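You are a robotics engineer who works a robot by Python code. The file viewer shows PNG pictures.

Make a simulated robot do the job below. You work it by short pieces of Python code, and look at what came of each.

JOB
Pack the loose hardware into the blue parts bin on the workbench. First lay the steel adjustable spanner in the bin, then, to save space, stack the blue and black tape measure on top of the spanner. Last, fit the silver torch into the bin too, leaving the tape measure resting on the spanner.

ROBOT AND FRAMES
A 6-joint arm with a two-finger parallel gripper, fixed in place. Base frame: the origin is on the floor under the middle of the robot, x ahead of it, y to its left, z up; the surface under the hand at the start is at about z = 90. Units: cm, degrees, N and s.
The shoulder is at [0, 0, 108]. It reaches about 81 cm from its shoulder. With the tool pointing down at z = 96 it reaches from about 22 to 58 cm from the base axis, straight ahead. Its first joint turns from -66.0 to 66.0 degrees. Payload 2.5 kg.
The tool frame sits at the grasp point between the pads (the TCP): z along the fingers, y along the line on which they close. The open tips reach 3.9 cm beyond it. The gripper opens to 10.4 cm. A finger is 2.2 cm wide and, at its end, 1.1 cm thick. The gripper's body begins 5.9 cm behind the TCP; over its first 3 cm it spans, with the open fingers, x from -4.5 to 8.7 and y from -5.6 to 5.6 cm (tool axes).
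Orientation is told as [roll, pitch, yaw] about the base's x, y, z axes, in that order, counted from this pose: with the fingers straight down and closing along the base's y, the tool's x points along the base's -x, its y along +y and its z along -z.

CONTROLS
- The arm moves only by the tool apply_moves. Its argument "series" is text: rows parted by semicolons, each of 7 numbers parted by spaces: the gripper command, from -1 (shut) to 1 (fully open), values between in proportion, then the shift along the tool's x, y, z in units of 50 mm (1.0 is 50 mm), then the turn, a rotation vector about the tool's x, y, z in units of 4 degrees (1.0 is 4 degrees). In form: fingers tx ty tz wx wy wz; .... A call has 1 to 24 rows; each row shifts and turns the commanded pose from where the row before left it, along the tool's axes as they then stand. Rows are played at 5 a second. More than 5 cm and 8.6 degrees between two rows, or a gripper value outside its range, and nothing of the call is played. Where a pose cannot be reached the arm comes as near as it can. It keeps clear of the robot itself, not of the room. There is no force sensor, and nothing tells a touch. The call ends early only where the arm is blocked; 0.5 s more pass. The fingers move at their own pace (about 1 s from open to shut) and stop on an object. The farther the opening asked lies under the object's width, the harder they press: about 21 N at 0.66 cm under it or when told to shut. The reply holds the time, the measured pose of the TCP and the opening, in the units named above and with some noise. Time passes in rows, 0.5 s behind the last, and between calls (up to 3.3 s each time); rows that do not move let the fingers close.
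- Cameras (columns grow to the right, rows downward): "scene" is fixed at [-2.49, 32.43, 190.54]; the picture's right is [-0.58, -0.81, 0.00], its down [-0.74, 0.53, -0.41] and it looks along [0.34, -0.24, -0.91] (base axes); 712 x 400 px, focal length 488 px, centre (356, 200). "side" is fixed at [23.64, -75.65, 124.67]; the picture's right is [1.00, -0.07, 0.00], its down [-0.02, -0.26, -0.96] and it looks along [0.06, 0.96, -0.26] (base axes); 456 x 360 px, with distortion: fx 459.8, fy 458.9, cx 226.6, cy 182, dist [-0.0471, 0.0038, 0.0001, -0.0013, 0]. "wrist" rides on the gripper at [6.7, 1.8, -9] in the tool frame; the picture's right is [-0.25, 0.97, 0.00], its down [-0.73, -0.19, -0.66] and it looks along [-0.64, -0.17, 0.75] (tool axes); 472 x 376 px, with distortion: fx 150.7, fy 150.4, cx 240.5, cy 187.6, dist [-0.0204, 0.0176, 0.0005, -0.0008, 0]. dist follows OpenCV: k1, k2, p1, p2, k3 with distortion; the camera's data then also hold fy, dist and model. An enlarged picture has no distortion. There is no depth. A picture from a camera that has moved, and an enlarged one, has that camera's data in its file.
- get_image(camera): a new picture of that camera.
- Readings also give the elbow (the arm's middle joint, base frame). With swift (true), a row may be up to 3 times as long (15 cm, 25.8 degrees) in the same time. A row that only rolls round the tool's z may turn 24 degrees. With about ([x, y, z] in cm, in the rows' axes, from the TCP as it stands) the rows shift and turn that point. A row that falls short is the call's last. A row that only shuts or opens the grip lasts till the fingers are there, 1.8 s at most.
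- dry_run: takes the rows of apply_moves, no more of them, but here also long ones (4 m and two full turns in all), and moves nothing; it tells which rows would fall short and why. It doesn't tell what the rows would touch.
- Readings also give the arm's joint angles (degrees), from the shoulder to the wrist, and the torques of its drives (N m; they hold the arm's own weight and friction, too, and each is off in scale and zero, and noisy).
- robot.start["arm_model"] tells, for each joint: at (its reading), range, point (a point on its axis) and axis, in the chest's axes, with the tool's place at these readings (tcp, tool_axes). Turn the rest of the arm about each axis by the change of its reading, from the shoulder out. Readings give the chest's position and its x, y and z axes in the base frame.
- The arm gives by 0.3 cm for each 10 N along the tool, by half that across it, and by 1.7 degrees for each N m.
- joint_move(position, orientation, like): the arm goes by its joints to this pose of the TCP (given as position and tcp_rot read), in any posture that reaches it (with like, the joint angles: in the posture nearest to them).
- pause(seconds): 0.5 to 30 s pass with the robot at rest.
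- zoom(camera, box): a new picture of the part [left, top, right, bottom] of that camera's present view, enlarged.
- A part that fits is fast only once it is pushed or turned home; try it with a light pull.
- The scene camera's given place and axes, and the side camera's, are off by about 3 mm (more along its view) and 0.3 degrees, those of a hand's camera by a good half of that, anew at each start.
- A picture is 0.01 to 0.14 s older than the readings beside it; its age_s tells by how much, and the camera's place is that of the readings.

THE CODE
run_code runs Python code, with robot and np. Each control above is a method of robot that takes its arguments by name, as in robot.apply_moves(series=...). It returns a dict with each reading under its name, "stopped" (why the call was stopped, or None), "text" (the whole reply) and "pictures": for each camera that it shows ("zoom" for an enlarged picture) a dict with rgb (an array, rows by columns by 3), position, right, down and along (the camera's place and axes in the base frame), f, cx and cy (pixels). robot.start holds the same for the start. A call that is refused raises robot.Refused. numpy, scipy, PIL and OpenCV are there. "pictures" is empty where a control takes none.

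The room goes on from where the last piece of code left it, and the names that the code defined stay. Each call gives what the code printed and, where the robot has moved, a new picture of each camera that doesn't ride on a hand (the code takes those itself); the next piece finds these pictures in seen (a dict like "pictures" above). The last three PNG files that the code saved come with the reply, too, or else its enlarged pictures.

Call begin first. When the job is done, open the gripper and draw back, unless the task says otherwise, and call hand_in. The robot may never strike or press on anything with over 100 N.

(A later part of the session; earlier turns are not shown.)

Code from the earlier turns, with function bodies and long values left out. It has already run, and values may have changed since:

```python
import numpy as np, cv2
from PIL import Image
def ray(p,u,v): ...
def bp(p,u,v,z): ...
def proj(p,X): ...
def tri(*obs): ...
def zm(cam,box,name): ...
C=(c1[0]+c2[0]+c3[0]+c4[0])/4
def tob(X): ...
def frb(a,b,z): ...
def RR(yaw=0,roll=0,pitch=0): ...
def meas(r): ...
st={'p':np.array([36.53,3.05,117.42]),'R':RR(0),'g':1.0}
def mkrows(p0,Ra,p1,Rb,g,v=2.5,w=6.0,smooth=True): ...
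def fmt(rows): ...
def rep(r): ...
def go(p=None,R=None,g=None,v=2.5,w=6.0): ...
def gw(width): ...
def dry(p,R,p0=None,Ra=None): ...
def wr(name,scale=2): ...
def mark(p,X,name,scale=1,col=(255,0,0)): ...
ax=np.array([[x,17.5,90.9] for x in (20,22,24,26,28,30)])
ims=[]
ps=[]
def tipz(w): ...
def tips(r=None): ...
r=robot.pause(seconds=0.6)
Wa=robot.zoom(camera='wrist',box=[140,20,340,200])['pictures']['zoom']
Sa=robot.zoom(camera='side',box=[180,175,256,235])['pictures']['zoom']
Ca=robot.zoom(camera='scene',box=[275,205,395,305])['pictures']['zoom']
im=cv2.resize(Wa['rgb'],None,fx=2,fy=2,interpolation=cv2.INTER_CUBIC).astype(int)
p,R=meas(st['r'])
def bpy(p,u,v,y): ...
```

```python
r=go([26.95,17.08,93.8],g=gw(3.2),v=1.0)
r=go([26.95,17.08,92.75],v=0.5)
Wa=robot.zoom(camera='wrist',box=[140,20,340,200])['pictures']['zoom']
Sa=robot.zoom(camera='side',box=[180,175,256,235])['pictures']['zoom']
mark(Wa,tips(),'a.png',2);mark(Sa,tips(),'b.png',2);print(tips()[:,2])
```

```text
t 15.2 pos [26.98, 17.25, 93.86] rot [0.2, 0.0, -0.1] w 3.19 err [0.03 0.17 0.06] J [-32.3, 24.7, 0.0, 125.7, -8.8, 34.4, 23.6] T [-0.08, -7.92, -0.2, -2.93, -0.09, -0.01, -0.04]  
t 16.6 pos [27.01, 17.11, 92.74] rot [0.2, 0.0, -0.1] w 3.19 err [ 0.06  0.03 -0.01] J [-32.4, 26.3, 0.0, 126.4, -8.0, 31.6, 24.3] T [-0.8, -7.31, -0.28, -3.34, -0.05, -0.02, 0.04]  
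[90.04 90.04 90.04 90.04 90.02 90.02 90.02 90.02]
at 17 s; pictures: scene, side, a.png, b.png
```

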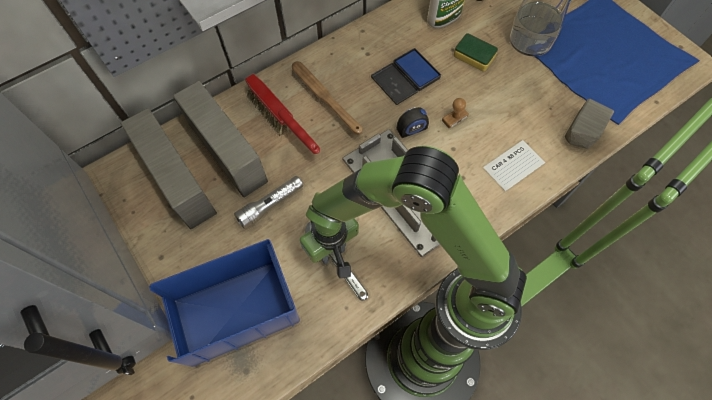

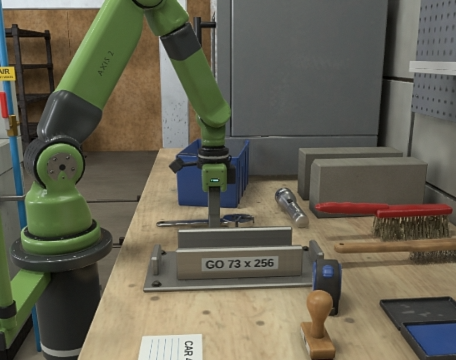

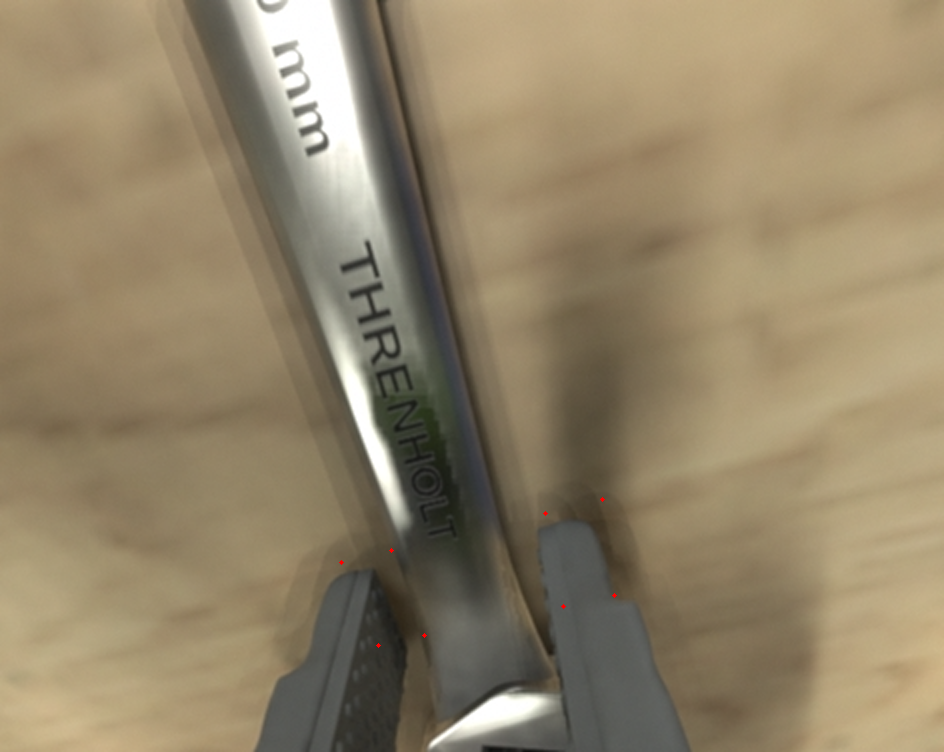

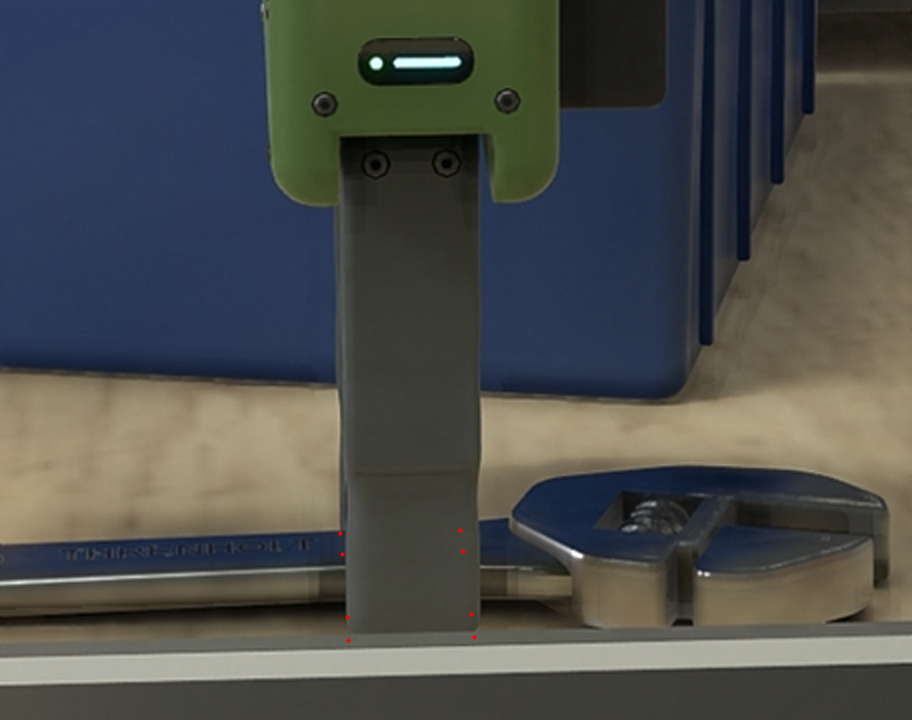

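```python
r=go(g=gw(2.5))
r=go(g=-1)
r=robot.pause(seconds=0.6);st['r']=r;rep(r)
Pg=meas(r)
Wg=robot.zoom(camera='wrist',box=[140,20,340,200])['pictures']['zoom']
r=go([26.95,17.08,95.5],v=0.7)
Wa=robot.zoom(camera='wrist',box=[140,20,340,200])['pictures']['zoom']
Sa=robot.zoom(camera='side',box=[150,165,264,245])['pictures']['zoom']
Image.fromarray(np.hstack([Wg['rgb'],Wa['rgb']])).save('a.png');mark(Sa,tips(),'b.png',2)
```

```text
t 17.2 pos [27.02, 17.16, 92.73] rot [0.2, 0.0, -0.1] w 2.54 err [ 0.07  0.08 -0.02] J [-32.4, 26.4, 0.0, 126.3, -8.0, 31.6, 24.3] T [0.01, -8.0, -0.04, -2.93, -0.01, -0.01, -0.03]  
t 18.0 pos [27.02, 17.16, 92.72] rot [0.3, 0.0, -0.1] w 2.54 err [ 0.07  0.08 -0.03] J [-32.4, 26.4, 0.0, 126.3, -7.9, 31.6, 24.3] T [-0.36, -7.78, -0.16, -3.12, -0.09, 0.03, 0.0]  
t 18.6 pos [27.02, 17.16, 92.72] rot [0.3, 0.0, -0.1] w 2.54 err [ 0.07  0.08 -0.03] J [-32.4, 26.4, 0.0, 126.3, -7.9, 31.6, 24.3] T [-0.14, -7.71, -0.23, -2.87, -0.08, 0.0, 0.04]  
t 20.1 pos [26.89, 17.18, 95.48] rot [0.2, 0.0, -0.1] w 2.54 err [-0.06  0.1  -0.02] J [-32.4, 21.9, 0.0, 125.1, -9.8, 38.2, 22.5] T [-0.34, -8.42, -0.17, -3.87, -0.16, 0.05, -0.03]
at 20 s; pictures: scene, side, a.png, b.png
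```

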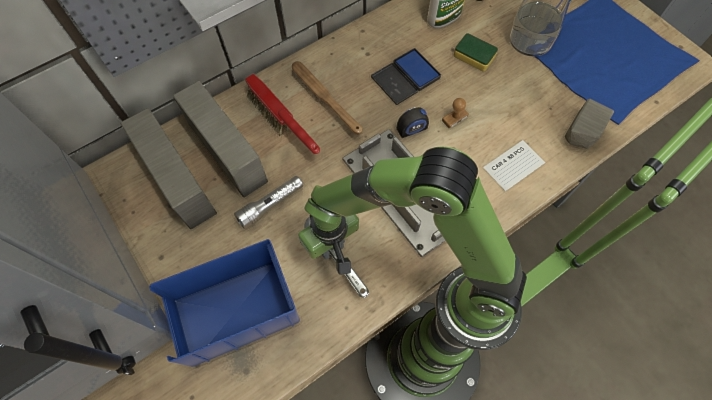

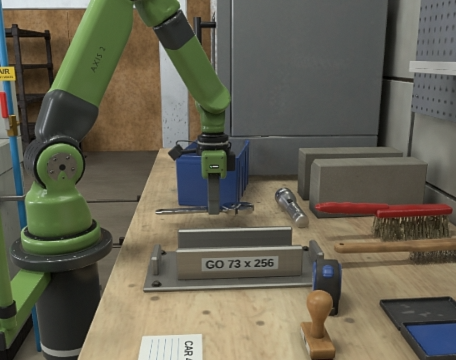

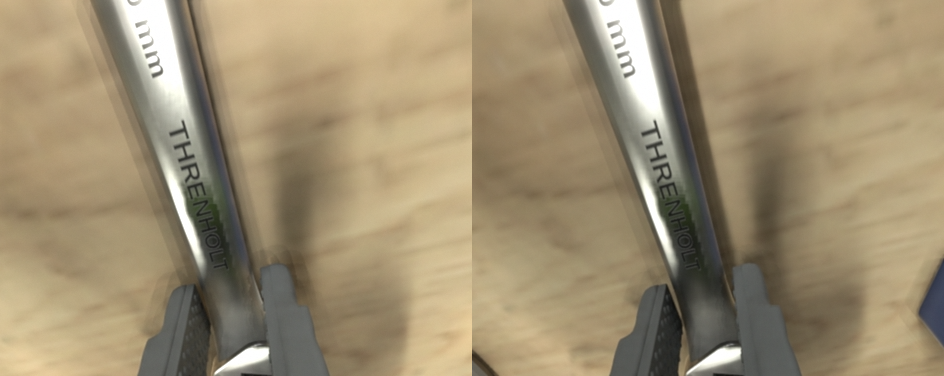

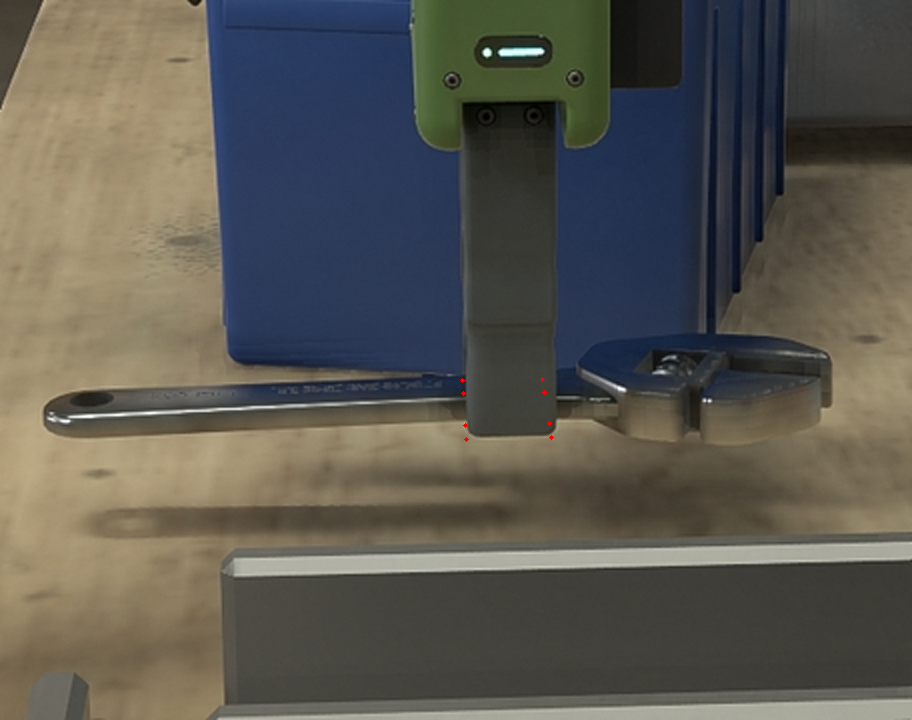

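```python
C_cam=C.copy()
C=C_cam-np.array([0.12,0.35,0])
YB=76.74
r=go([26.95,17.08,110],v=2.0)
tgt=frb(-1.7,-0.8,110)
dry(tgt,RR(YB-180))
r=go(tgt,RR(YB-180),v=2.0,w=5.0)
Wb=wr('a.png')
Cb=zm('scene',[120,190,360,380],'c.png')
Sb=zm('side',[150,70,290,215],'b.png')
```

```text
t 22.5 pos [26.89, 17.07, 110.07] rot [0.2, 0.0, -0.1] w 2.54 err [-0.06 -0.01  0.07] J [-32.4, 6.5, 0.0, 109.8, -21.0, 75.0, 11.4] T [-0.54, -7.31, -0.3, -5.75, -0.12, 0.05, -0.04]  
every row is in reach
t 27.5 pos [27.25, 38.54, 110.21] rot [0.2, 0.2, -103.1] w 2.54 err [-0.01  0.01  0.21] J [-54.8, 32.8, 0.0, 69.9, -27.4, 91.8, 130.6] T [-0.76, -11.85, -0.23, -6.16, -0.08, 0.04, 0.0]
at 28 s; pictures: scene, side, a.png, c.png, b.png
```

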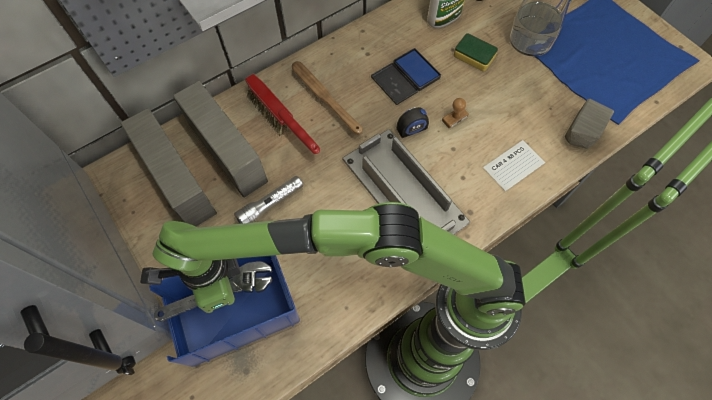

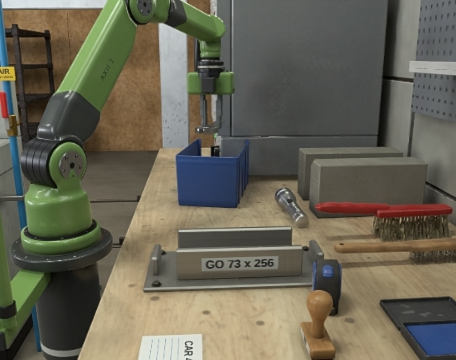

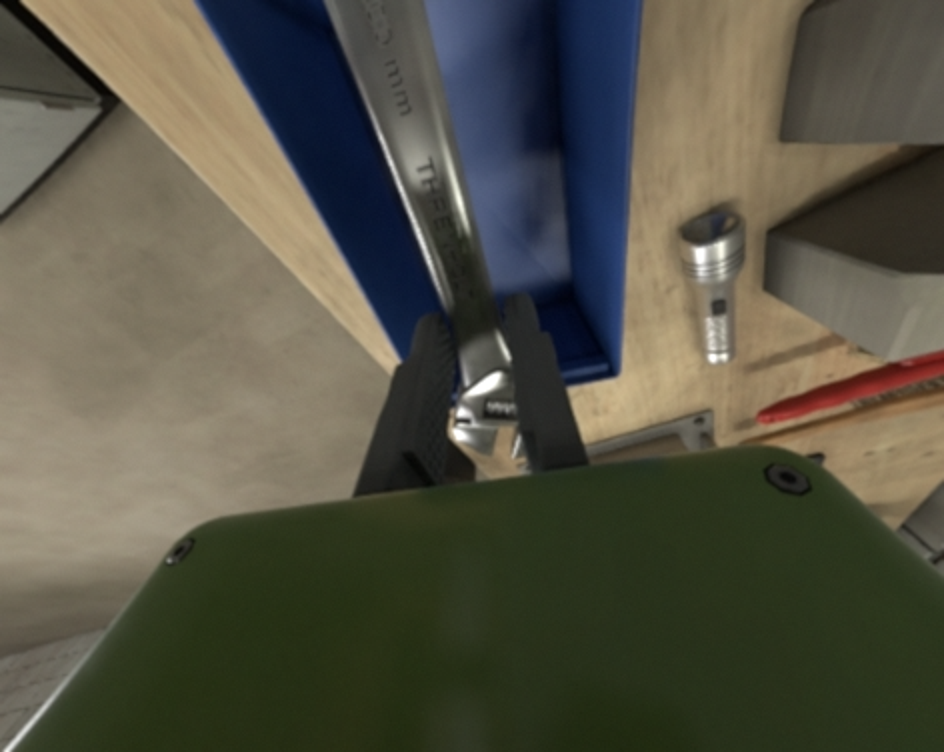

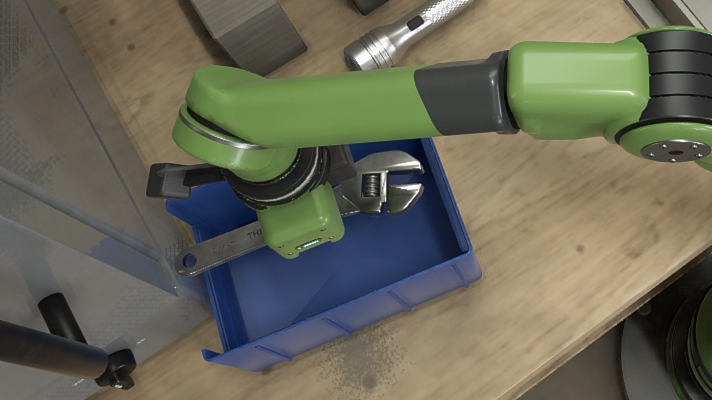

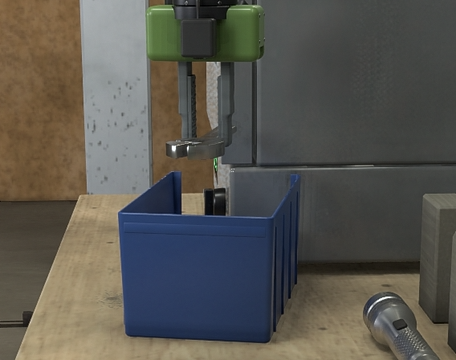

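```python
r=go(frb(-1.7,-0.8,105.8),v=1.5)
Cb=robot.zoom(camera='scene',box=[135,235,315,365])['pictures']['zoom']
Sb=robot.zoom(camera='side',box=[160,80,270,170])['pictures']['zoom']
Wb=robot.zoom(camera='wrist',box=[60,0,400,230])['pictures']['zoom']
def toolpts(r,pts): 
    p,R=meas(r); return np.array([p+R@np.array(q,float) for q in pts])
rim=np.array([frb(a,b,102.2) for a in(-11.7,-6,0,6,11.7) for b in(-7.4,7.4)])
body=[[x,y,z] for x in(2.45,-2.45) for y in(5.6,-5.6) for z in(-5.9,)]
sp=[[12.3,0,1.95],[-8.45,-0.25,1.45]]
X=np.r_[toolpts(r,body+sp),tips(r),rim]
mark(Cb,X,'c.png',2);mark(Sb,X,'b.png',2);mark(Wb,X,'a.png',2)
```

```text
t 29.0 pos [27.17, 38.57, 105.91] rot [0.2, 0.2, -103.1] w 2.54 err [-0.09  0.04  0.11] J [-54.9, 34.3, 0.0, 76.5, -23.5, 81.6, 134.6] T [0.08, -11.43, -0.18, -6.03, -0.07, 0.06, -0.07]
at 29 s; pictures: scene, side, c.png, b.png, a.png
```

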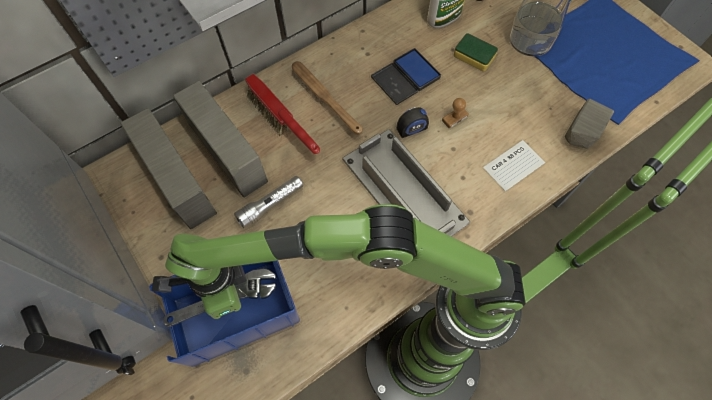

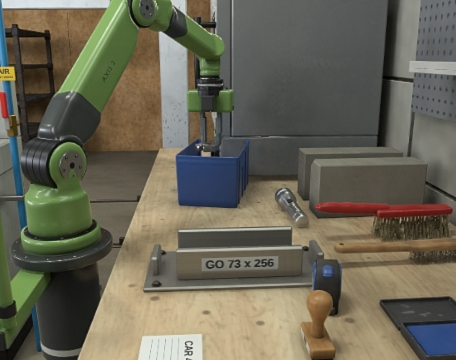

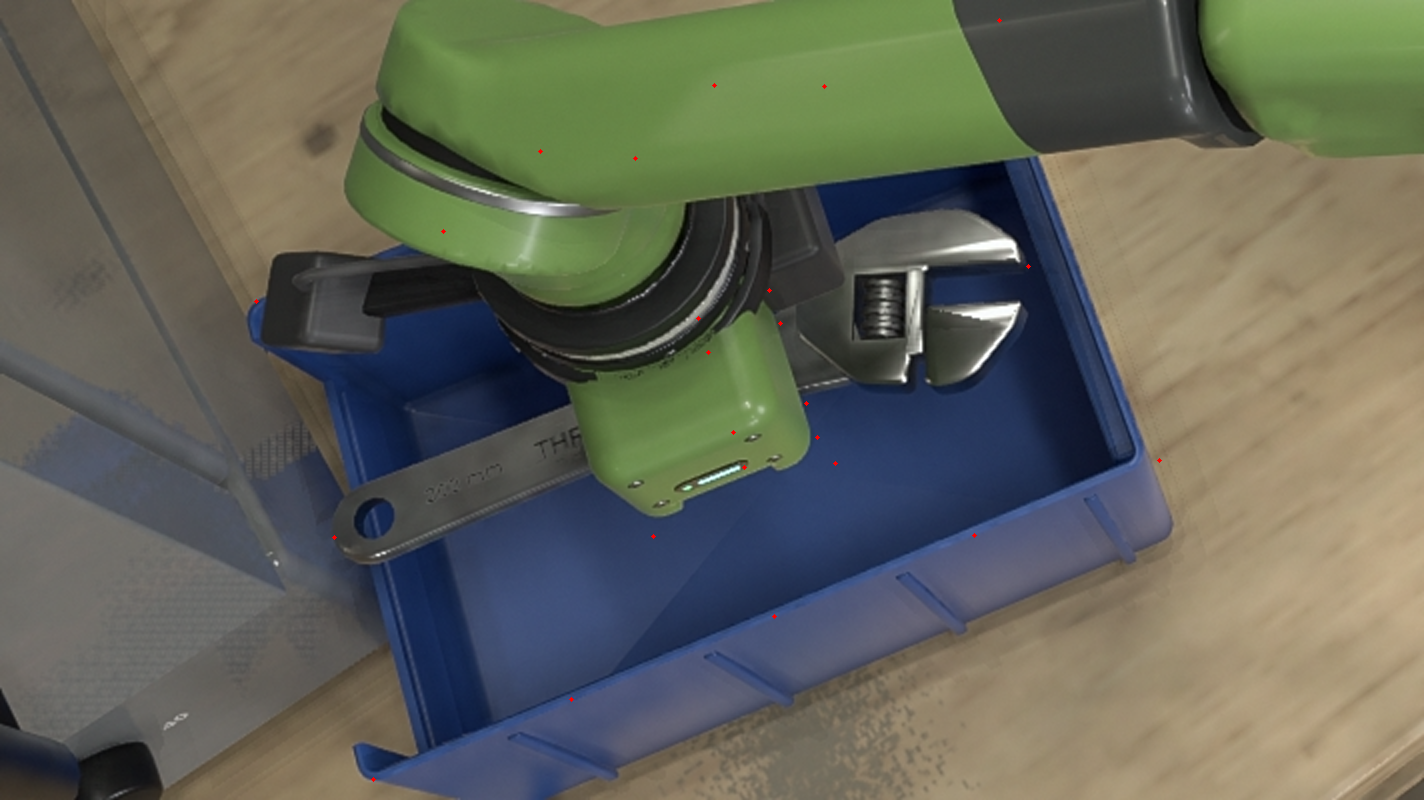

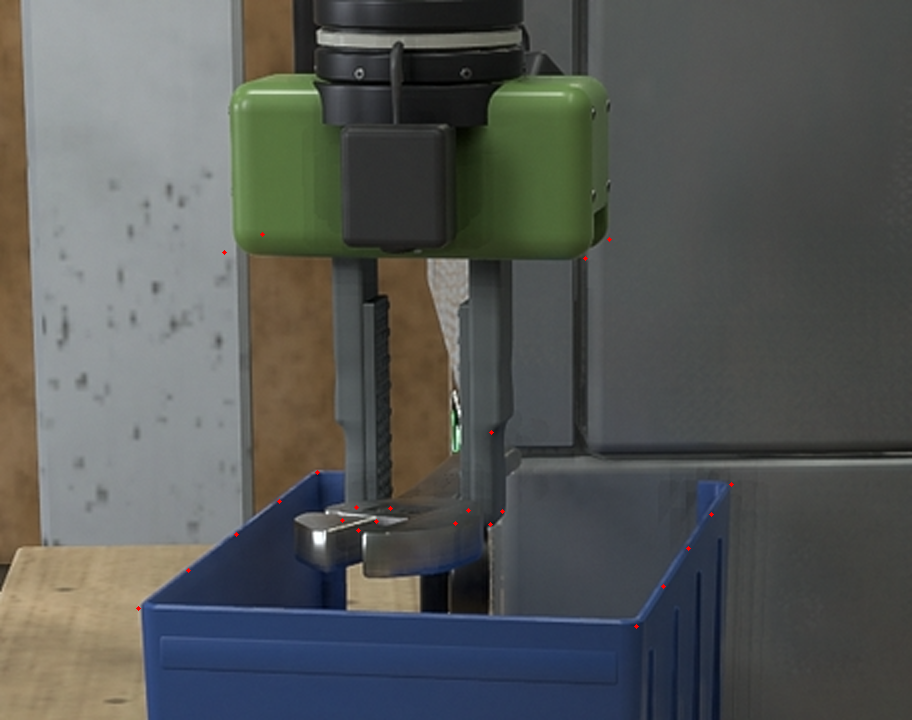

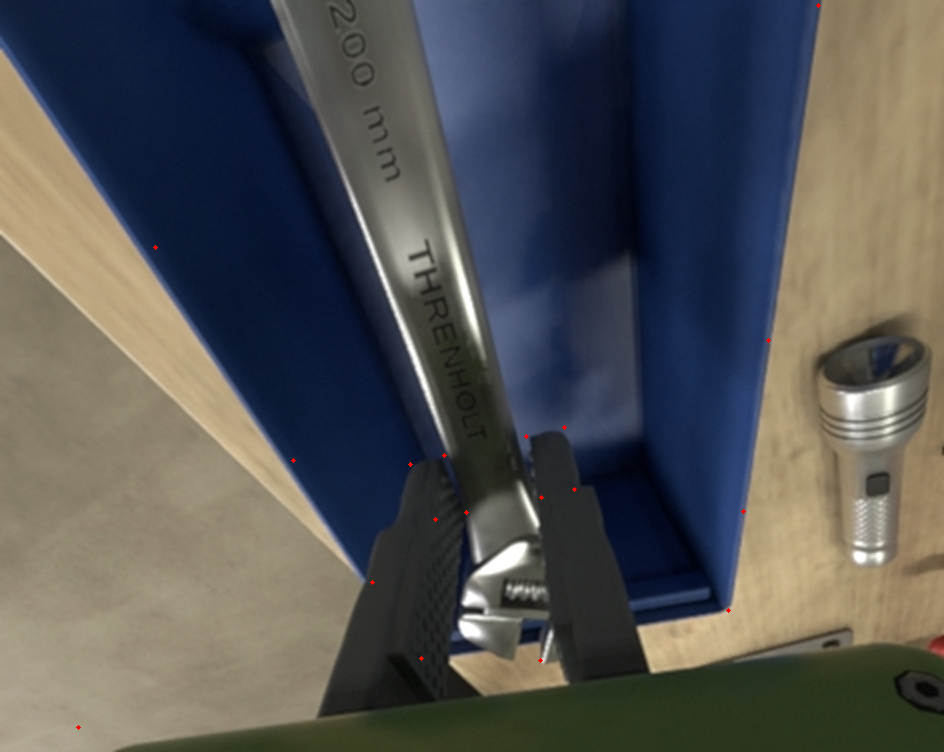

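```python
r=go(frb(-1.45,-0.8,105.8))
r=go(frb(-1.45,-0.8,101.5),v=0.8)
r=go(frb(-1.45,-0.8,97.2),v=0.8)
print(tob(meas(r)[0]))
Cb=robot.zoom(camera='scene',box=[135,235,315,365])['pictures']['zoom']
Sb=robot.zoom(camera='side',box=[160,110,270,200])['pictures']['zoom']
Wb=robot.zoom(camera='wrist',box=[60,0,400,230])['pictures']['zoom']
X=np.r_[toolpts(r,body+sp),rim]
mark(Cb,X,'c.png',2);mark(Sb,X,'b.png',2);mark(Wb,X,'a.png',2)
```

```text
t 29.5 pos [27.34, 38.83, 105.94] rot [0.2, 0.2, -103.1] w 2.54 err [0.03 0.06 0.14] J [-55.0, 34.8, 0.0, 75.6, -23.7, 82.1, 134.6] T [-0.43, -11.44, -0.12, -5.91, -0.15, 0.08, -0.03]  
t 31.4 pos [27.45, 38.77, 101.53] rot [0.2, 0.2, -103.1] w 2.54 err [0.14 0.   0.03] J [-54.8, 37.3, 0.0, 80.5, -20.4, 72.9, 137.7] T [-0.3, -12.22, -0.01, -5.35, -0.01, -0.09, 0.04]  
t 33.4 pos [27.32, 38.83, 97.26] rot [0.2, 0.2, -103.1] w 2.54 err [0.01 0.06 0.06] J [-54.8, 40.7, 0.0, 83.9, -17.6, 64.5, 140.5] T [-0.42, -12.25, -0.27, -5.29, -0.03, -0.08, 0.01]  
[-1.39 -0.81 97.26]
at 33 s; pictures: scene, side, c.png, b.png, a.png
```

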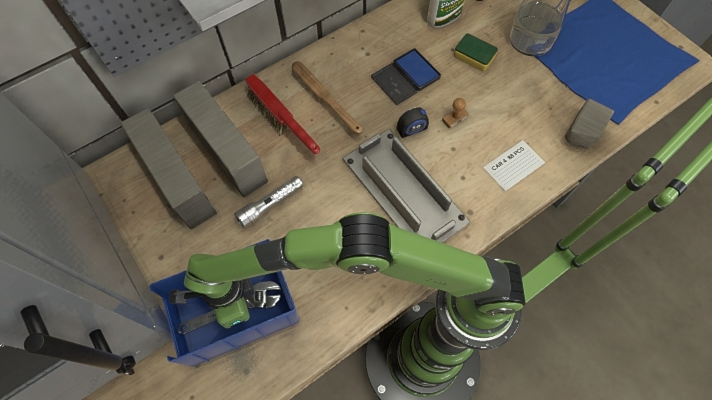

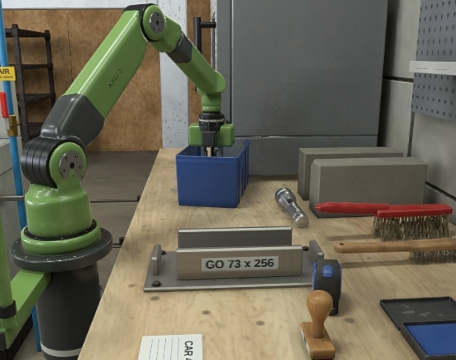

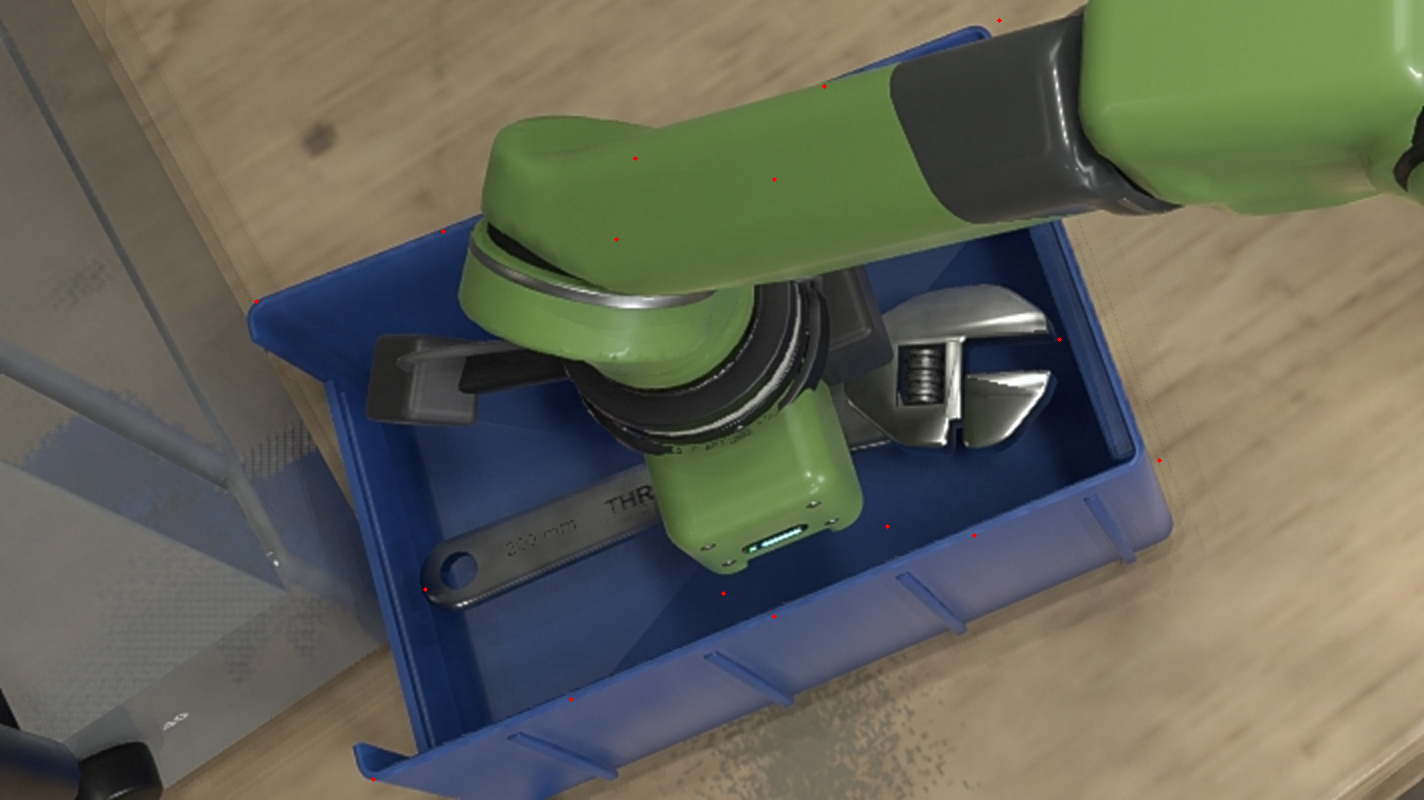

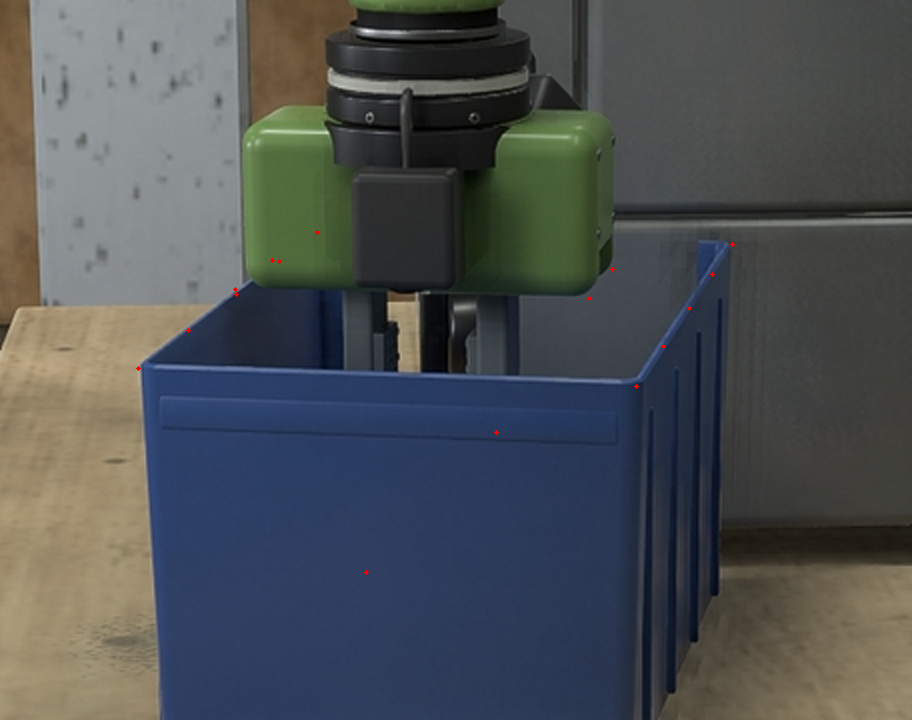

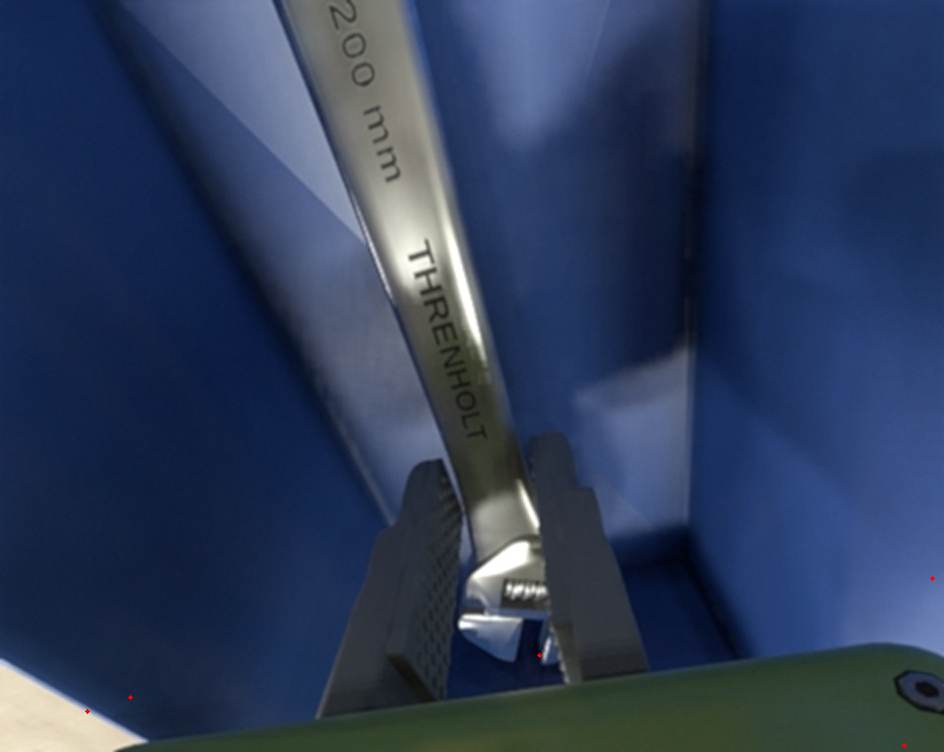

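```python
r=go(frb(-1.65,-1.0,97.0))
r=go(frb(-1.65,-1.0,93.9),v=0.7)
ims=[]
for z in (93.5,93.25,93.05):
    r=go(frb(-1.65,-1.0,z),v=0.3);print(tob(meas(r)[0]))
    ims.append(robot.zoom(camera='wrist',box=[140,20,340,220])['pictures']['zoom']['rgb'])
Image.fromarray(np.hstack(ims)).save('a.png')
Cb=robot.zoom(camera='scene',box=[135,235,315,365])['pictures']['zoom']
X=np.r_[toolpts(r,body+sp),rim]
mark(Cb,X,'c.png',2)
```

```text
t 33.8 pos [27.1, 38.58, 97.08] rot [0.2, 0.2, -103.1] w 2.54 err [ 0.03 -0.04  0.08] J [-55.0, 40.4, 0.0, 85.0, -17.3, 63.5, 140.9] T [-0.39, -12.82, 0.06, -4.95, -0.01, -0.15, 0.01]  
t 35.6 pos [27.12, 38.51, 93.92] rot [0.2, 0.2, -103.1] w 2.54 err [ 0.05 -0.11  0.02] J [-54.9, 43.4, 0.0, 86.7, -15.6, 58.0, 142.6] T [-0.25, -12.57, -0.12, -4.72, -0.04, -0.09, 0.03]  
t 36.6 pos [27.05, 38.65, 93.7] rot [0.2, 0.2, -103.1] w 2.54 err [-0.02  0.03  0.2 ] J [-55.0, 43.7, 0.0, 86.8, -15.5, 57.5, 142.9] T [-0.66, -11.97, -0.16, -5.11, -0.11, -0.14, 0.04]  
[-1.63 -1.03 93.7 ]
t 37.1 pos [27.08, 38.67, 93.35] rot [0.2, 0.2, -103.1] w 2.54 err [0.01 0.05 0.1 ] J [-55.1, 44.0, 0.0, 86.9, -15.3, 57.1, 143.0] T [-0.18, -12.3, -0.11, -4.87, -0.02, -0.12, 0.04]  
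[-1.6  -1.   93.35]
t 37.7 pos [27.03, 38.62, 93.23] rot [0.2, 0.2, -103.1] w 2.54 err [-0.04 -0.    0.18] J [-55.1, 44.2, 0.0, 86.9, -15.2, 56.7, 143.1] T [-0.34, -12.6, -0.07, -4.68, -0.02, -0.13, 0.01]  
[-1.66 -1.04 93.23]
at 38 s; pictures: scene, side, a.png, c.png
```

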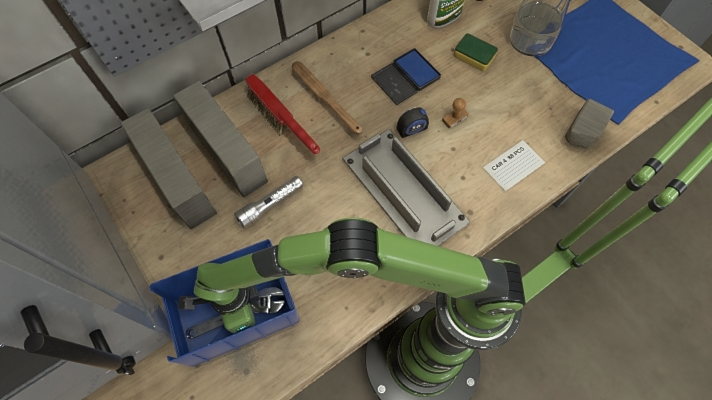

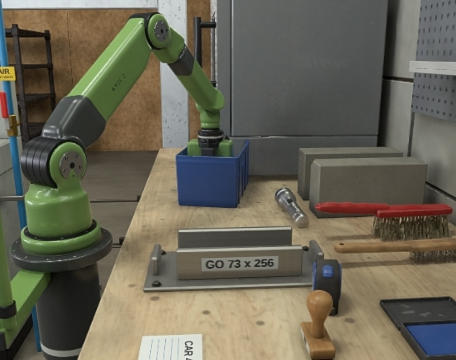

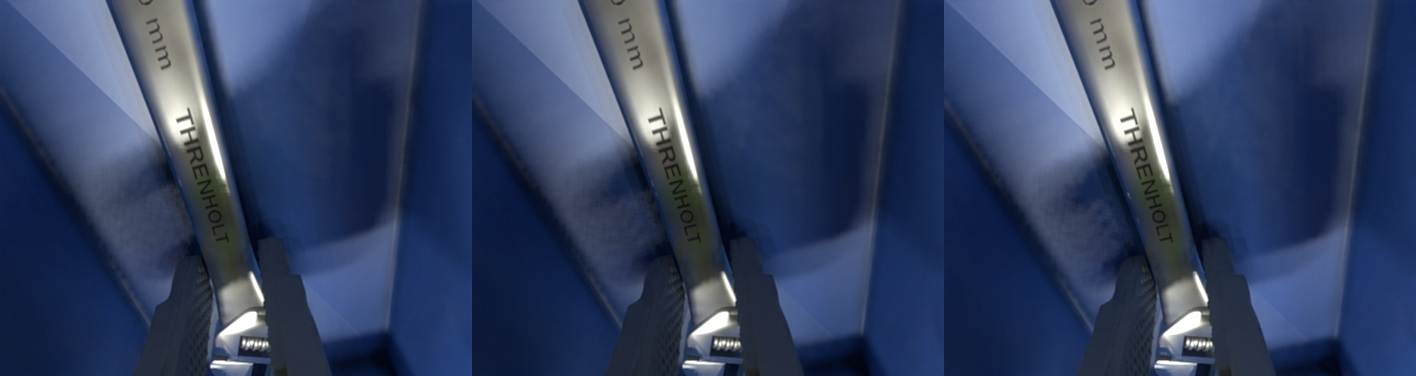

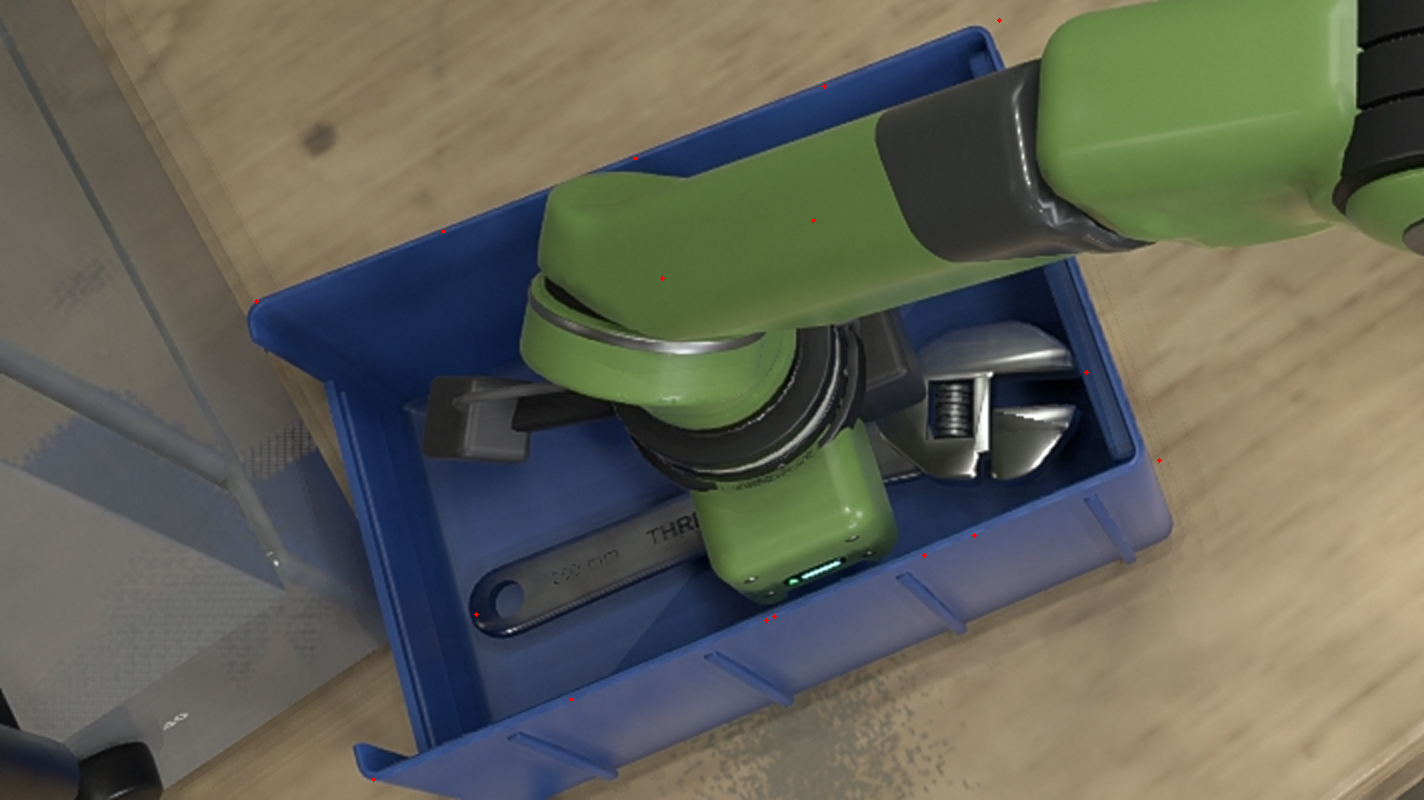

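```python
r=go(frb(-1.8,-1.0,92.85),v=0.3);print(tob(meas(r)[0]))
r=robot.pause(seconds=0.5);rep(r)
ims=[robot.zoom(camera='wrist',box=[140,20,340,220])['pictures']['zoom']['rgb']]
r=go(g=gw(3.3))
ims.append(robot.zoom(camera='wrist',box=[140,20,340,220])['pictures']['zoom']['rgb'])
r=go(frb(-1.8,-0.9,95.5),v=0.7)
ims.append(robot.zoom(camera='wrist',box=[140,20,340,220])['pictures']['zoom']['rgb'])
Image.fromarray(np.hstack(ims)).save('a.png')
r=go(frb(-1.8,-0.6,99),v=1.2)
Wsp1=robot.zoom(camera='wrist',box=[140,20,340,220])['pictures']['zoom']
r=go(frb(-1.8,-0.6,110),v=2)
Image.fromarray(Wsp1['rgb']).save('b.png')
```

```text
t 38.3 pos [26.9, 38.47, 93.26] rot [0.1, -0.1, -103.4] w 2.54 err [-0.14 -0.    0.41] J [-55.0, 44.2, 0.0, 87.0, -15.4, 57.0, 143.4] T [-0.58, -10.26, -0.21, -4.26, -0.03, -0.12, 0.03]  
[-1.84 -1.13 93.26]
t 38.8 pos [26.9, 38.48, 93.26] rot [0.1, -0.1, -103.4] w 2.54 err [-0.14  0.01  0.41] J [-55.0, 44.2, 0.0, 87.0, -15.4, 57.1, 143.4] T [-0.23, -10.19, -0.16, -4.07, -0.04, -0.18, -0.01]  
t 39.6 pos [27.02, 38.48, 93.05] rot [0.0, -0.1, -103.4] w 3.29 err [-0.02  0.01  0.2 ] J [-55.0, 44.4, 0.0, 87.0, -15.3, 56.9, 143.4] T [-0.31, -10.44, -0.09, -3.56, -0.01, -0.16, 0.01]  
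t 41.2 pos [27.09, 38.47, 95.55] rot [0.0, -0.1, -103.4] w 3.34 err [-0.05  0.02  0.05] J [-54.9, 42.0, 0.0, 85.5, -16.7, 61.6, 141.9] T [-0.4, -11.41, -0.15, -4.72, -0.12, 0.02, -0.08]  
t 42.6 pos [27.58, 38.35, 99.1] rot [0.1, -0.1, -103.5] w 3.34 err [ 0.15 -0.03  0.1 ] J [-54.3, 39.1, 0.0, 82.8, -18.9, 68.4, 139.2] T [-0.49, -10.7, -0.14, -5.16, -0.13, 0.04, -0.01]  
t 44.6 pos [27.6, 38.4, 110.12] rot [0.1, -0.1, -103.5] w 3.34 err [0.17 0.02 0.12] J [-54.4, 33.1, 0.0, 69.3, -27.8, 92.8, 130.2] T [-0.03, -10.2, -0.12, -5.55, -0.18, 0.08, -0.04]
at 45 s; pictures: scene, side, a.png, b.png
```

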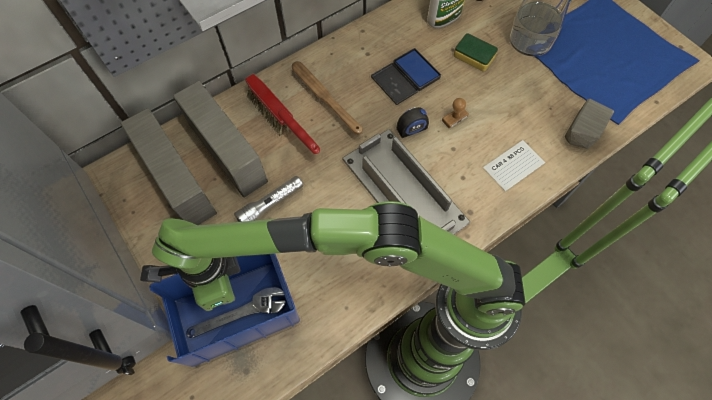

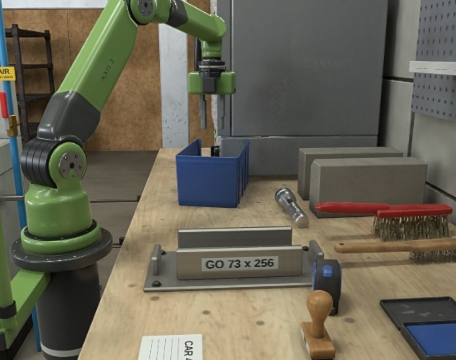

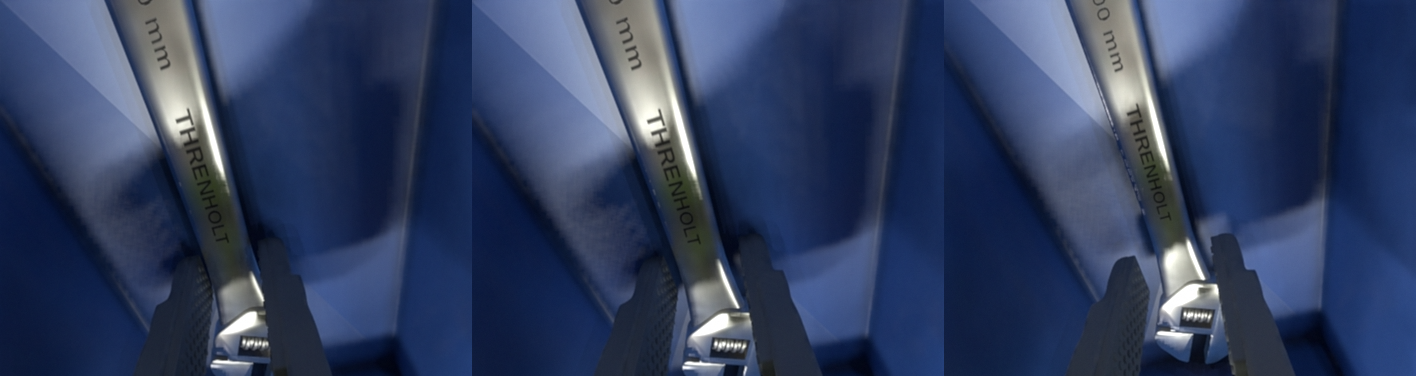

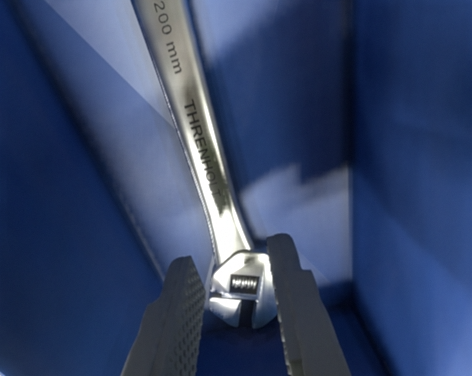

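```python
T1=robot.zoom(camera='scene',box=[355,88,474,155])['pictures']['zoom']
T2=robot.zoom(camera='side',box=[285,252,361,322])['pictures']['zoom']
H1=robot.zoom(camera='scene',box=[180,270,305,350])['pictures']['zoom']
def sv(p,name,s=2): Image.fromarray(cv2.resize(p['rgb'],None,fx=s,fy=s,interpolation=cv2.INTER_CUBIC)).save(name)
sv(T1,'a.png');sv(T2,'b.png');sv(H1,'c.png')
```

```text
at 45 s; pictures: a.png, b.png, c.png
```

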